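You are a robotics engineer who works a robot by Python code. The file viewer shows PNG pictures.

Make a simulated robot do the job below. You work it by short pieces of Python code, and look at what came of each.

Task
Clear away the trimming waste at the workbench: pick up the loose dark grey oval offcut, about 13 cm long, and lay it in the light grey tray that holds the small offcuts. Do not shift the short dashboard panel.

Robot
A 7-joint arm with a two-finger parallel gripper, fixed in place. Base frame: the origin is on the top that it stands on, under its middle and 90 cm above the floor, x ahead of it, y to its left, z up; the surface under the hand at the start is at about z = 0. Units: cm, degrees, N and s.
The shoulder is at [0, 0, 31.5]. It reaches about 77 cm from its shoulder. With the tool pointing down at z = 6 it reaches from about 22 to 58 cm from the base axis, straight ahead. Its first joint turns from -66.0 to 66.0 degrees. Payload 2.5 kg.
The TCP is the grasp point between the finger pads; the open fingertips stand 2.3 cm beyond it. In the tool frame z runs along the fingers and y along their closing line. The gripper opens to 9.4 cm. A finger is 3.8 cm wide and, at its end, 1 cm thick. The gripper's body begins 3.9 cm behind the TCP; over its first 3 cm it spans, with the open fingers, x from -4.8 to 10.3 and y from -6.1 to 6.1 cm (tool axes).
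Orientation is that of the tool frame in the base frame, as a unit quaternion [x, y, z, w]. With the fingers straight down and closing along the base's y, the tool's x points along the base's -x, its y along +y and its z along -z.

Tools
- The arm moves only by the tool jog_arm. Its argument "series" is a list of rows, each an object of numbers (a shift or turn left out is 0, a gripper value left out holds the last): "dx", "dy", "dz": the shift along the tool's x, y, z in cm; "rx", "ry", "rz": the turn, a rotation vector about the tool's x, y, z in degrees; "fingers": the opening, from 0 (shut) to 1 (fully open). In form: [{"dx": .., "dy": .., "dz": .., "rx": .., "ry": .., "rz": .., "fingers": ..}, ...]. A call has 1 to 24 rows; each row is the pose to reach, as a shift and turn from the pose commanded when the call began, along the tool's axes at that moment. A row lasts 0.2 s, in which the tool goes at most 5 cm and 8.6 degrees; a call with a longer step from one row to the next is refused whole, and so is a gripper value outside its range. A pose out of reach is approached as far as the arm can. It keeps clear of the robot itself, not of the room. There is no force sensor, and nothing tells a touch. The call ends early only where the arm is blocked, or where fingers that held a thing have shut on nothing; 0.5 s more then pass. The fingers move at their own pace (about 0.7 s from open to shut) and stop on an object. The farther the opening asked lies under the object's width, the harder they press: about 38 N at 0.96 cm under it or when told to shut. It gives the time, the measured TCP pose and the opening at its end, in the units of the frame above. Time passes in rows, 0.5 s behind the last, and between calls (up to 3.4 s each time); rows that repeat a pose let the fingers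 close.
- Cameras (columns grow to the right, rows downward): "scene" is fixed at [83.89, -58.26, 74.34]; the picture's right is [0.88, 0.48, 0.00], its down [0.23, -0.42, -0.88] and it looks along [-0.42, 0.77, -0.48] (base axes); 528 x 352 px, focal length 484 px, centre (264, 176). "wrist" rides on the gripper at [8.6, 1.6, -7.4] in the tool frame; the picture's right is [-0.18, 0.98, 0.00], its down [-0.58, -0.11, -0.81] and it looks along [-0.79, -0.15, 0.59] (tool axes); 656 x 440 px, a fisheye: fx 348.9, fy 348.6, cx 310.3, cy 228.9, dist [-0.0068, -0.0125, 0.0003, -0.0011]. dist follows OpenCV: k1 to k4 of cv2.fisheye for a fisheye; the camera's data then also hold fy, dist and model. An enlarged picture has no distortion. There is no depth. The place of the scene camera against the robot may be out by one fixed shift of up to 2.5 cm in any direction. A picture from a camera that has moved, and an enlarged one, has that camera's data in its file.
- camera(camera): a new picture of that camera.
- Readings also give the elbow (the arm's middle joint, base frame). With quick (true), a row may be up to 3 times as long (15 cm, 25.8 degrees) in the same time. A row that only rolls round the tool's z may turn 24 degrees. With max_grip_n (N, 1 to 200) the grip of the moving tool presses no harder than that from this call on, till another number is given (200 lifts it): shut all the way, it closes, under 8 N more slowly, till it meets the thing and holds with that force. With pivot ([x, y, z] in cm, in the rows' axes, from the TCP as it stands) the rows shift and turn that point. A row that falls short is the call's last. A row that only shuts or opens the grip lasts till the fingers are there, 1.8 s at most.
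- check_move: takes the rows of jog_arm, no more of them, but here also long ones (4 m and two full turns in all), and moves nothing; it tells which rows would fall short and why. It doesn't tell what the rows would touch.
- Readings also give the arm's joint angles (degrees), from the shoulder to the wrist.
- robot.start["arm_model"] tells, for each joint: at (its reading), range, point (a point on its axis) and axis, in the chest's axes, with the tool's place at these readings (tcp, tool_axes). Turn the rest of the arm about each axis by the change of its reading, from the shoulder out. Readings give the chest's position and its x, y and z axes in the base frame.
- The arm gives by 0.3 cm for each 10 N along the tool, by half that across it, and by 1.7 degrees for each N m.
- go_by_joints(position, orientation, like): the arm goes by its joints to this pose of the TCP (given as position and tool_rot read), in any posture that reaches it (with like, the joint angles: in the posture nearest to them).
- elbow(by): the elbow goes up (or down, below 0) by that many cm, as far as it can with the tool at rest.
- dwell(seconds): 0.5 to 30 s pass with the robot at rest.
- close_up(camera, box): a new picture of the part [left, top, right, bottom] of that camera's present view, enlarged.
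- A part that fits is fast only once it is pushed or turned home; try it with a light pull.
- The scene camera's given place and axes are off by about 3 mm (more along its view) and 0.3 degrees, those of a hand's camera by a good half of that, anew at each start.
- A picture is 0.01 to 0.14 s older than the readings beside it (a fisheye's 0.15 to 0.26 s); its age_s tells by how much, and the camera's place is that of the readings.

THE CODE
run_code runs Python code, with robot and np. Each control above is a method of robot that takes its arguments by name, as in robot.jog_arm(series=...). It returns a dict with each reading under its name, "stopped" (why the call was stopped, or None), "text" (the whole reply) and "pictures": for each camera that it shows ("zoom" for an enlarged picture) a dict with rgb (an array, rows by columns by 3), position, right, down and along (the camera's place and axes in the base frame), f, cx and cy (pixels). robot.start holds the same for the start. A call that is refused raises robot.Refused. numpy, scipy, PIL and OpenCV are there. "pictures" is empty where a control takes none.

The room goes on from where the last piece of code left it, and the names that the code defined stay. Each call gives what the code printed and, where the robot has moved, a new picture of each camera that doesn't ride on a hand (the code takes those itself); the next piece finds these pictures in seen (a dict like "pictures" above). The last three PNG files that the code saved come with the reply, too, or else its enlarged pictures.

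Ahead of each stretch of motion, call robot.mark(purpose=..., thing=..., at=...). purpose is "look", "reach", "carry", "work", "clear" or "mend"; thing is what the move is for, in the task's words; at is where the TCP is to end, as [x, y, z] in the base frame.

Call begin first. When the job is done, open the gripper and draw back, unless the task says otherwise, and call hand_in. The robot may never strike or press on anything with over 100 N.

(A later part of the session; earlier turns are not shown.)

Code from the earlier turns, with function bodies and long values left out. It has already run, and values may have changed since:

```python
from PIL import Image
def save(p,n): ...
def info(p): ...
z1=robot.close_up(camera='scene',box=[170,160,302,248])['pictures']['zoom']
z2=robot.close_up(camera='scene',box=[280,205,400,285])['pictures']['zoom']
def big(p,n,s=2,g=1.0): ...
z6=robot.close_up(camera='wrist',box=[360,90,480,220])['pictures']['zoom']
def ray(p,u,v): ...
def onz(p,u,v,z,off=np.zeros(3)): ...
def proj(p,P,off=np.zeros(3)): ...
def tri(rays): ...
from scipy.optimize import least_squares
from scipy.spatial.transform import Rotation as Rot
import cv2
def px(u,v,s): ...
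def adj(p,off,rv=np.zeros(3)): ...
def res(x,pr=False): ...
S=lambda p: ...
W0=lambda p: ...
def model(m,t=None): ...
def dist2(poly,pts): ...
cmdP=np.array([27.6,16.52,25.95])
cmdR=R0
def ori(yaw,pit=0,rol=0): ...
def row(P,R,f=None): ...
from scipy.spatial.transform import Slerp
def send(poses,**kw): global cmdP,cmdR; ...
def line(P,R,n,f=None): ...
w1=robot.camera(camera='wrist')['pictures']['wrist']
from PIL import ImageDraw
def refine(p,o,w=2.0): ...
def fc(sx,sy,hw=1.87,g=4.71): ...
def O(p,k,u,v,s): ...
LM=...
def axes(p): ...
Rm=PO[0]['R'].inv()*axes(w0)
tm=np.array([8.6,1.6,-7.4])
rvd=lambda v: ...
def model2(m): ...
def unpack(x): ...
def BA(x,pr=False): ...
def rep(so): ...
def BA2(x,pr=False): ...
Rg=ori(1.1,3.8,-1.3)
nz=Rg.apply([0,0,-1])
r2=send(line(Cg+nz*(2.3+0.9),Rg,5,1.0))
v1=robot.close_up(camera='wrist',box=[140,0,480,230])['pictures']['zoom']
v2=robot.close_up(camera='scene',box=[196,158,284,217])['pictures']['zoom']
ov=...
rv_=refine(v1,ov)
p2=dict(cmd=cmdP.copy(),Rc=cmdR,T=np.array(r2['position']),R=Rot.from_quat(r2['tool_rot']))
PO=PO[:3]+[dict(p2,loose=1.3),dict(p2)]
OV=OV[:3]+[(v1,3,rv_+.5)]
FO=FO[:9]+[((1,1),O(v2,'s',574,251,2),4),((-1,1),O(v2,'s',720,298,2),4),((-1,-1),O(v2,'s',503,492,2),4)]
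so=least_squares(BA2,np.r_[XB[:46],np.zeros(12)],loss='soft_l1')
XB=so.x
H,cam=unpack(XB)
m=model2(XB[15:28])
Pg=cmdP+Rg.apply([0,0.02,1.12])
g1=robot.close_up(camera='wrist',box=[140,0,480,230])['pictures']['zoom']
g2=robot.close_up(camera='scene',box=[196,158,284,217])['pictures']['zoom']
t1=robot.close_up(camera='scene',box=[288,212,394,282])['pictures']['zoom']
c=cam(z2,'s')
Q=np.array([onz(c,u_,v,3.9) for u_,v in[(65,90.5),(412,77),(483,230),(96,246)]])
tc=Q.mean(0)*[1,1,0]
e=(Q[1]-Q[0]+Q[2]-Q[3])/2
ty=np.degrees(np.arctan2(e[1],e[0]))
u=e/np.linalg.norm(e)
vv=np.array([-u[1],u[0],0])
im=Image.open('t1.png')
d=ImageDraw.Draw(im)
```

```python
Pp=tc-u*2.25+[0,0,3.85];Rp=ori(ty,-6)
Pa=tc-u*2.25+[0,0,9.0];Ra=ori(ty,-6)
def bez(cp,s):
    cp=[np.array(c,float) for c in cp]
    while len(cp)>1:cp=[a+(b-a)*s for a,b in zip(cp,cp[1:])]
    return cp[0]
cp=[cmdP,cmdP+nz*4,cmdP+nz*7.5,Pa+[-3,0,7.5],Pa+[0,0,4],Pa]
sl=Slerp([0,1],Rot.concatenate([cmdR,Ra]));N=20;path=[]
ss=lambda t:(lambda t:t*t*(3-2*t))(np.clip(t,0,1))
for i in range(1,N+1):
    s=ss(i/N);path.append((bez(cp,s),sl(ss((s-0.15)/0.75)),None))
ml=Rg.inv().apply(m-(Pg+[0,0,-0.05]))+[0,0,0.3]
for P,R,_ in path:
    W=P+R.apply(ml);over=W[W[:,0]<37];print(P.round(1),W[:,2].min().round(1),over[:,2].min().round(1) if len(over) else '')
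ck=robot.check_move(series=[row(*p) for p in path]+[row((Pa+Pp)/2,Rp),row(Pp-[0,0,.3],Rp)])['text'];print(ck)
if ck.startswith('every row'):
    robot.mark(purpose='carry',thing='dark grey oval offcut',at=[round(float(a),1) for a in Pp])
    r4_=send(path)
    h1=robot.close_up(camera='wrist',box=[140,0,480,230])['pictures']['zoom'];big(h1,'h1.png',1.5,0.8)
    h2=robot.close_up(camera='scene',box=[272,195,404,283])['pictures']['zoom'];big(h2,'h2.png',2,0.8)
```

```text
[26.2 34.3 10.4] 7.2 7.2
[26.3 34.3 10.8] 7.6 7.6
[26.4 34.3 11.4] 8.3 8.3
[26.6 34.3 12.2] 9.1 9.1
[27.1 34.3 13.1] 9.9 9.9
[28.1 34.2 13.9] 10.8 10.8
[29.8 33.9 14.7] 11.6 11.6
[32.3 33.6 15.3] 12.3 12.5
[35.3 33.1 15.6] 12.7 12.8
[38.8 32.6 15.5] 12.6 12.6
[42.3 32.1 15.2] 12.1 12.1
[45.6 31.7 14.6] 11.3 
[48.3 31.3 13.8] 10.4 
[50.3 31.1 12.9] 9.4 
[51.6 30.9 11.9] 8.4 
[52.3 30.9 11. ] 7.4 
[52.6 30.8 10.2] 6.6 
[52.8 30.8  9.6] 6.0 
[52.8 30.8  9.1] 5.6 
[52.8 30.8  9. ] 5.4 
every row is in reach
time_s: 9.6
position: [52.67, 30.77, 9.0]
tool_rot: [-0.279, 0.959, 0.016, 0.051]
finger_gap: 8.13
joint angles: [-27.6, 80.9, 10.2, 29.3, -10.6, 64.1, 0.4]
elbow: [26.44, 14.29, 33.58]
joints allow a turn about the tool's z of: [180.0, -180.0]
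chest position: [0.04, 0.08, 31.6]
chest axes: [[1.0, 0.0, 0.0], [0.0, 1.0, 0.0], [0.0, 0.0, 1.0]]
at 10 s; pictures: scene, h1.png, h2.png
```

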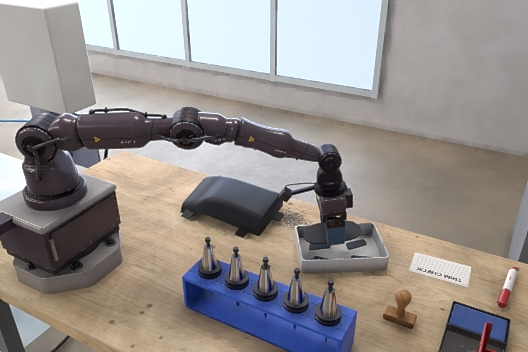

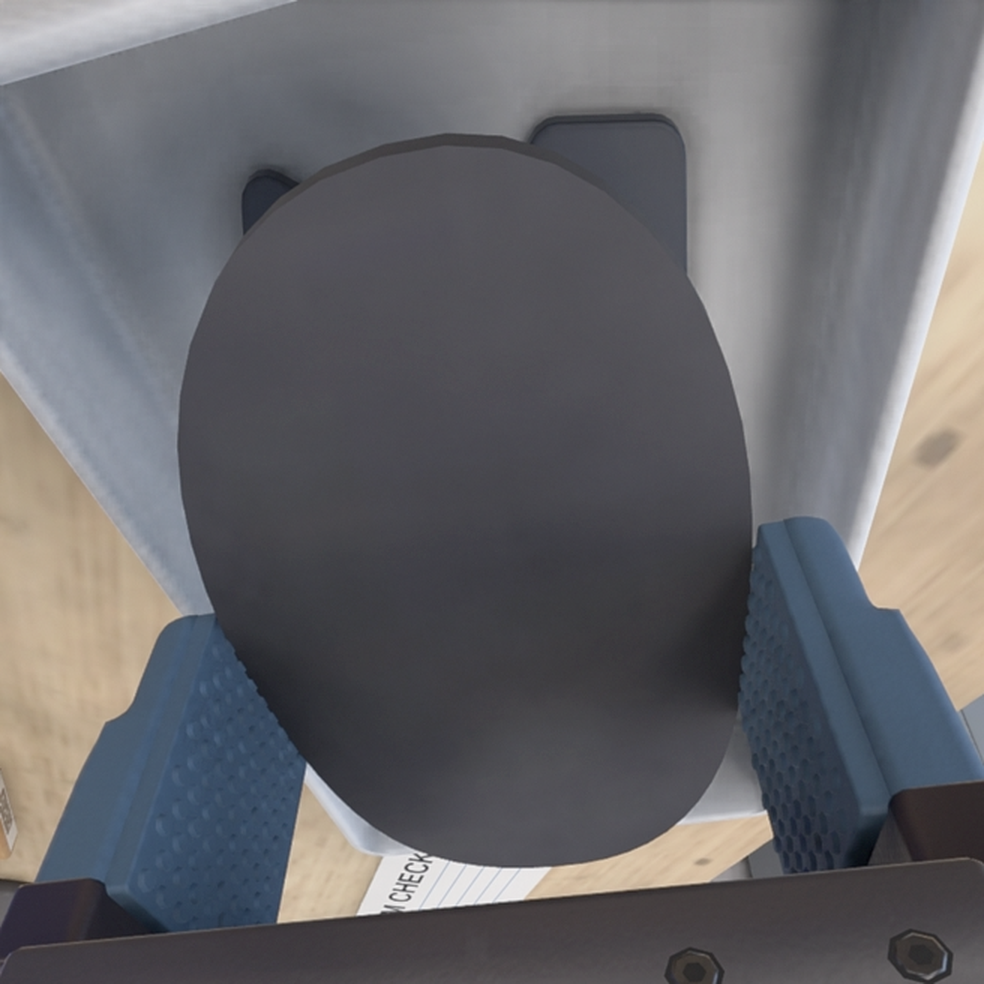

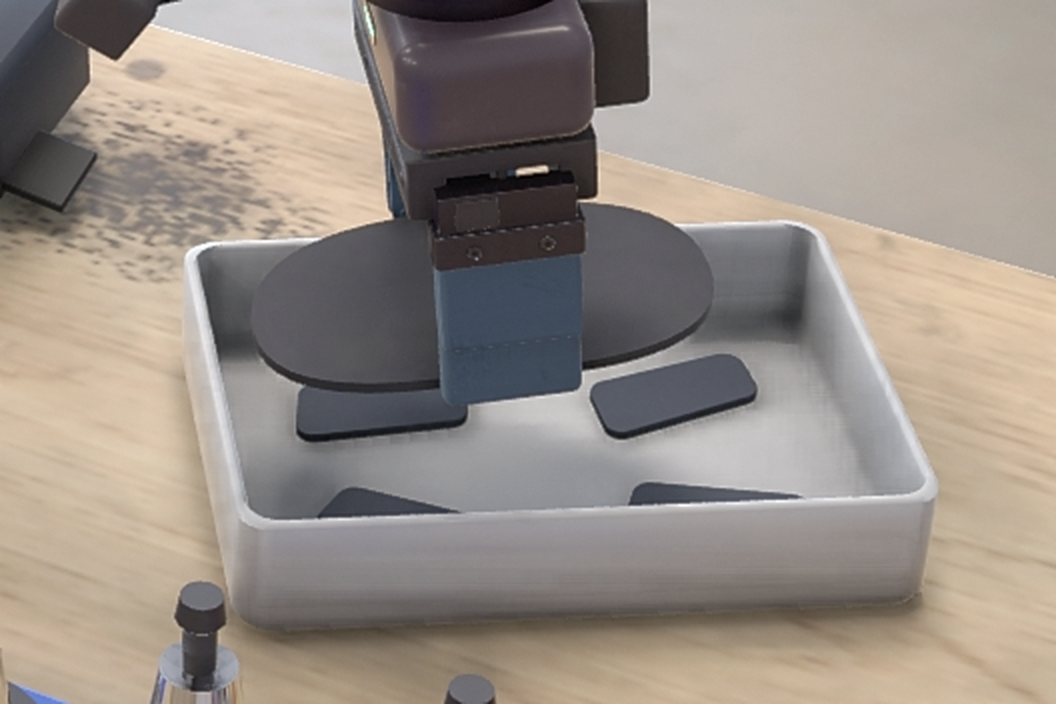

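```python
R4=Rot.from_quat(r4_['tool_rot']);T4=(cmdP+np.array(r4_['position']))/2
def wcam(p,P,R):
    q=dict(p);q['position']=P+R.apply(tm+XB[6:9]);q['right'],q['down'],q['along']=(R*rvd(XB[9:12])*Rm).as_matrix().T;return q
c=wcam(h1,T4,R4);tt=lambda P:np.array([(P-tc)@u,(P-tc)@vv,P[2]]).round(2)
for n,q in[('near inner',(0,86)),('near inner',(298,0)),('left outer',(862,565)),('left outer',(970,90)),('right outer',(0,372)),('right outer',(180,612)),('far outer',(730,820))]:
    print(n,tt(onz(c,q[0]/1.5,q[1]/1.5,3.9)))
for a,b in[((678,129),(215,316)),((541,130),(216,372))]:
    P,e=tri([ray(c,a[0]/1.5,a[1]/1.5),ray(cam(t1,'s'),b[0]/2,b[1]/2)]);print(tt(P),e)
W=np.array([tt(p) for p in Pp+Rp.apply(ml)]);print(W.min(0),W.max(0));print(W[90:271:15])
```

```text
near inner [-9.59 -4.28  3.9 ]
near inner [-9.59 -0.7   3.9 ]
left outer [-0.25  7.02  3.9 ]
left outer [-7.43  6.65  3.9 ]
right outer [-6.79 -6.61  3.9 ]
right outer [-1.83 -6.57  3.9 ]
far outer [9.54 5.29 3.9 ]
[-6.54  3.81  0.56] [np.float64(0.010038941844409385), np.float64(0.010038941844422758)]
[-6.84  1.74  0.42] [np.float64(0.046994080320166734), np.float64(0.04699408032015539)]
[-8.71 -4.11  0.27] [4.66 4.1  1.91]
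[[-2.05  4.1   1.47]
 [-3.82  4.05  1.22]
 [-5.57  3.75  0.9 ]
 [-7.06  3.09  0.58]
 [-8.06  2.15  0.36]
 [-8.57  1.08  0.27]
 [-8.71  0.01  0.29]
 [-8.59 -1.07  0.38]
 [-8.09 -2.14  0.56]
 [-7.1  -3.09  0.82]
 [-5.61 -3.75  1.11]
 [-3.85 -4.05  1.36]
 [-2.08 -4.11  1.52]]
at 10 s; pictures: none, as the robot has not moved
```

```python
Pp=tc-u*2.25+vv*0.05+[0,0,3.75]
pl=line(Pp,Rp,7)
ck=robot.check_move(series=[row(*p) for p in pl])['text'];print(ck)
if ck.startswith('every row'):
    r5=send(pl)
    if r5['stopped'] is None and abs(r5['position'][2]-3.75)<0.4:
        Pe=tc-u*7+[0,0,19]
        robot.mark(purpose='clear',thing='dark grey oval offcut',at=[round(float(a),1) for a in Pe])
        r6=send([(Pp,Rp,0.95)])
    k1=robot.close_up(camera='wrist',box=[140,0,480,230])['pictures']['zoom'];big(k1,'k1.png',1.5,0.8)
    k2=robot.close_up(camera='scene',box=[272,195,404,283])['pictures']['zoom'];big(k2,'k2.png',2,0.8)
```

```text
every row is in reach
time_s: 11.3
position: [52.62, 30.82, 3.66]
tool_rot: [-0.279, 0.959, 0.017, 0.053]
finger_gap: 8.14
joint angles: [-28.6, 91.5, 10.1, 18.0, -10.5, 64.7, -0.7]
elbow: [25.96, 14.6, 27.83]
joints allow a turn about the tool's z of: [170.0, -170.0]
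chest position: [0.04, 0.08, 31.6]
chest axes: [[1.0, 0.0, 0.0], [0.0, 1.0, 0.0], [0.0, 0.0, 1.0]]
time_s: 11.8
position: [52.62, 30.83, 3.66]
tool_rot: [-0.279, 0.959, 0.017, 0.053]
finger_gap: 8.94
joint angles: [-28.6, 91.5, 10.1, 18.0, -10.5, 64.7, -0.7]
elbow: [25.96, 14.6, 27.83]
joints allow a turn about the tool's z of: [170.0, -170.0]
chest position: [0.04, 0.08, 31.6]
chest axes: [[1.0, 0.0, 0.0], [0.0, 1.0, 0.0], [0.0, 0.0, 1.0]]
at 12 s; pictures: scene, k1.png, k2.png
```

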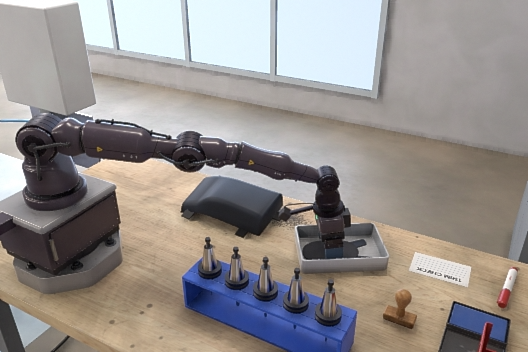

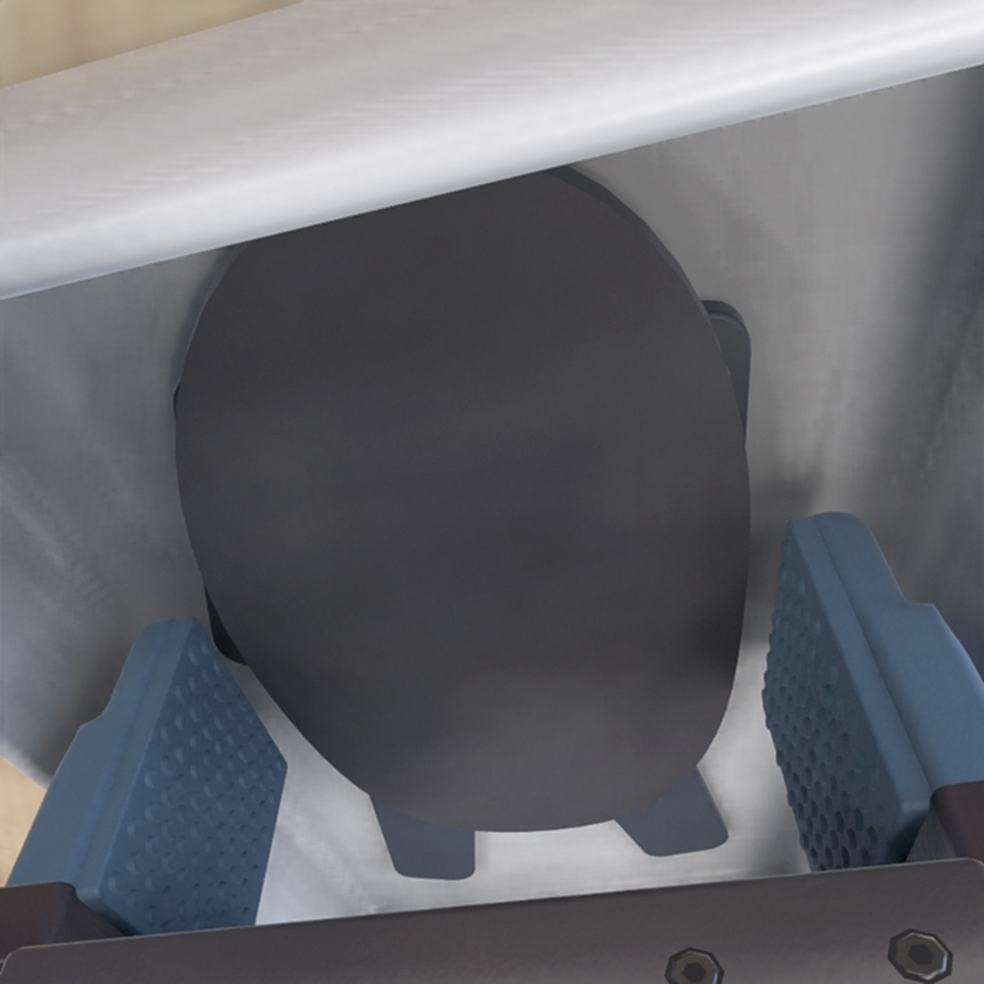

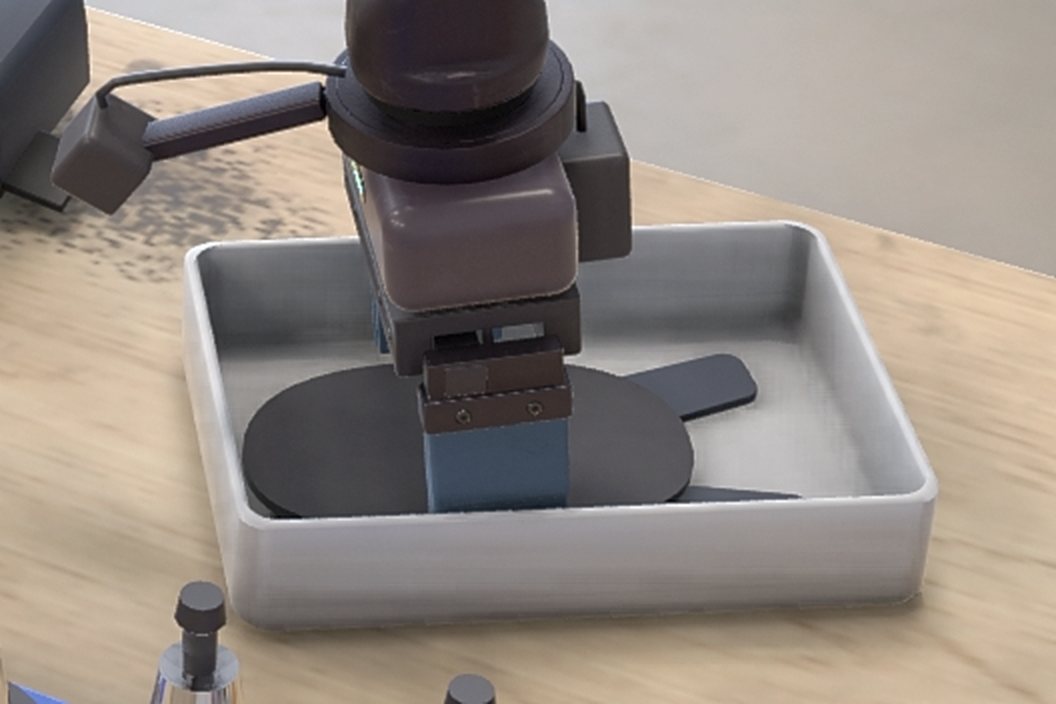

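```python
cp=[cmdP,cmdP+[0,0,10],Pe];out=[]
for i in range(1,9):
    P=bez(cp,ss(i/8));out.append((P,Rp,1.0 if P[2]>11 else None))
ck=robot.check_move(series=[row(*p) for p in out])['text'];print(ck)
if ck.startswith('every row'):
    r7=send(out)
e1=robot.close_up(camera='scene',box=[170,160,302,248])['pictures']['zoom']
e2=robot.close_up(camera='scene',box=[280,205,400,285])['pictures']['zoom']
Image.fromarray(np.vstack([np.hstack([z1['rgb'],e1['rgb']]),np.hstack([z2['rgb'],e2['rgb']])]).astype(np.uint8)).save('cmp.png')
gr=lambda p:np.asarray(p['rgb']).astype(np.float32).mean(2)
for n,a,b,(l,t,r_,bo) in[('tab1',z1,e1,(35,185,110,245)),('tab2',z1,e1,(250,265,375,320)),('tab3',z1,e1,(400,190,465,255)),('tray',z2,e2,(440,200,495,295))]:
    cc=cv2.matchTemplate(gr(b)[t-6:bo+6,l-6:r_+6],gr(a)[t:bo,l:r_],cv2.TM_CCOEFF_NORMED);print(n,np.array(np.unravel_index(cc.argmax(),cc.shape))-6,cc.max().round(3))
e3=robot.camera(camera='wrist')['pictures']['wrist'];big(e3,'e3.png',1.5,0.9)
```

```text
every row is in reach
time_s: 13.9
position: [48.73, 28.46, 19.01]
tool_rot: [-0.28, 0.959, 0.016, 0.051]
finger_gap: 9.39
joint angles: [-24.9, 55.7, 10.3, 60.0, -9.6, 59.0, 2.4]
elbow: [23.43, 11.33, 46.24]
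joints allow a turn about the tool's z of: [190.0, -190.0]
chest position: [0.04, 0.08, 31.6]
chest axes: [[1.0, 0.0, 0.0], [0.0, 1.0, 0.0], [0.0, 0.0, 1.0]]
tab1 [0 0] 1.0
tab2 [0 0] 1.0
tab3 [0 0] 1.0
tray [0 0] 0.996
at 14 s; pictures: scene, cmp.png, e3.png
```

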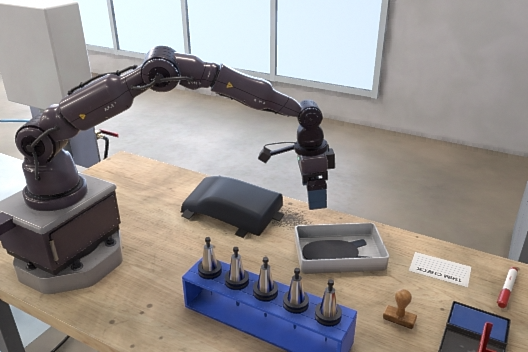

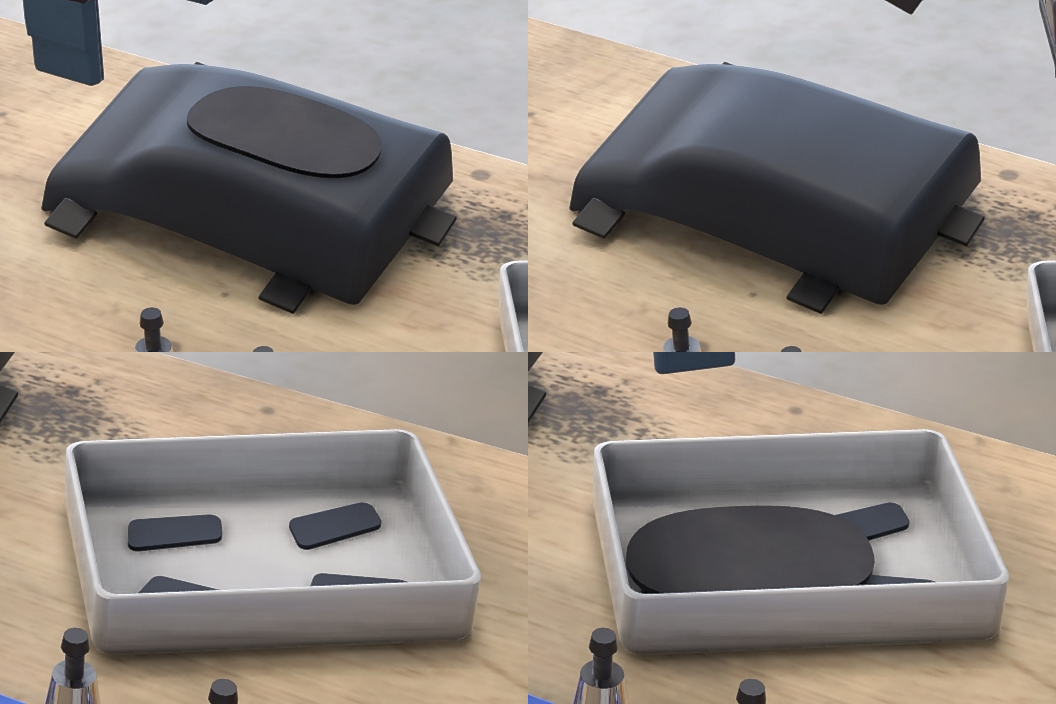

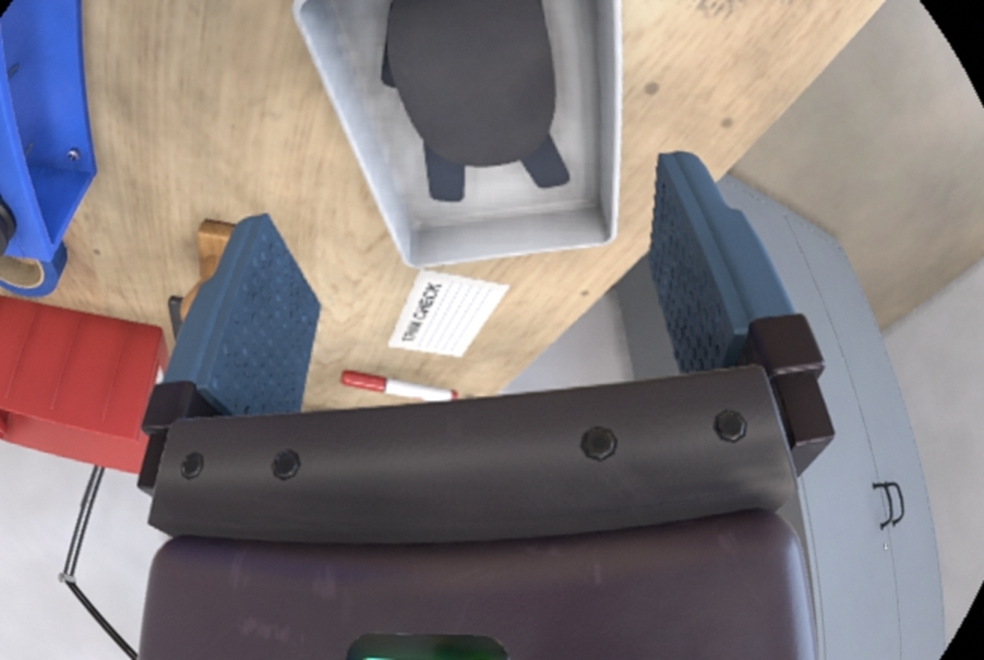

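Request:
hand_in()

```text
Handed in.
```

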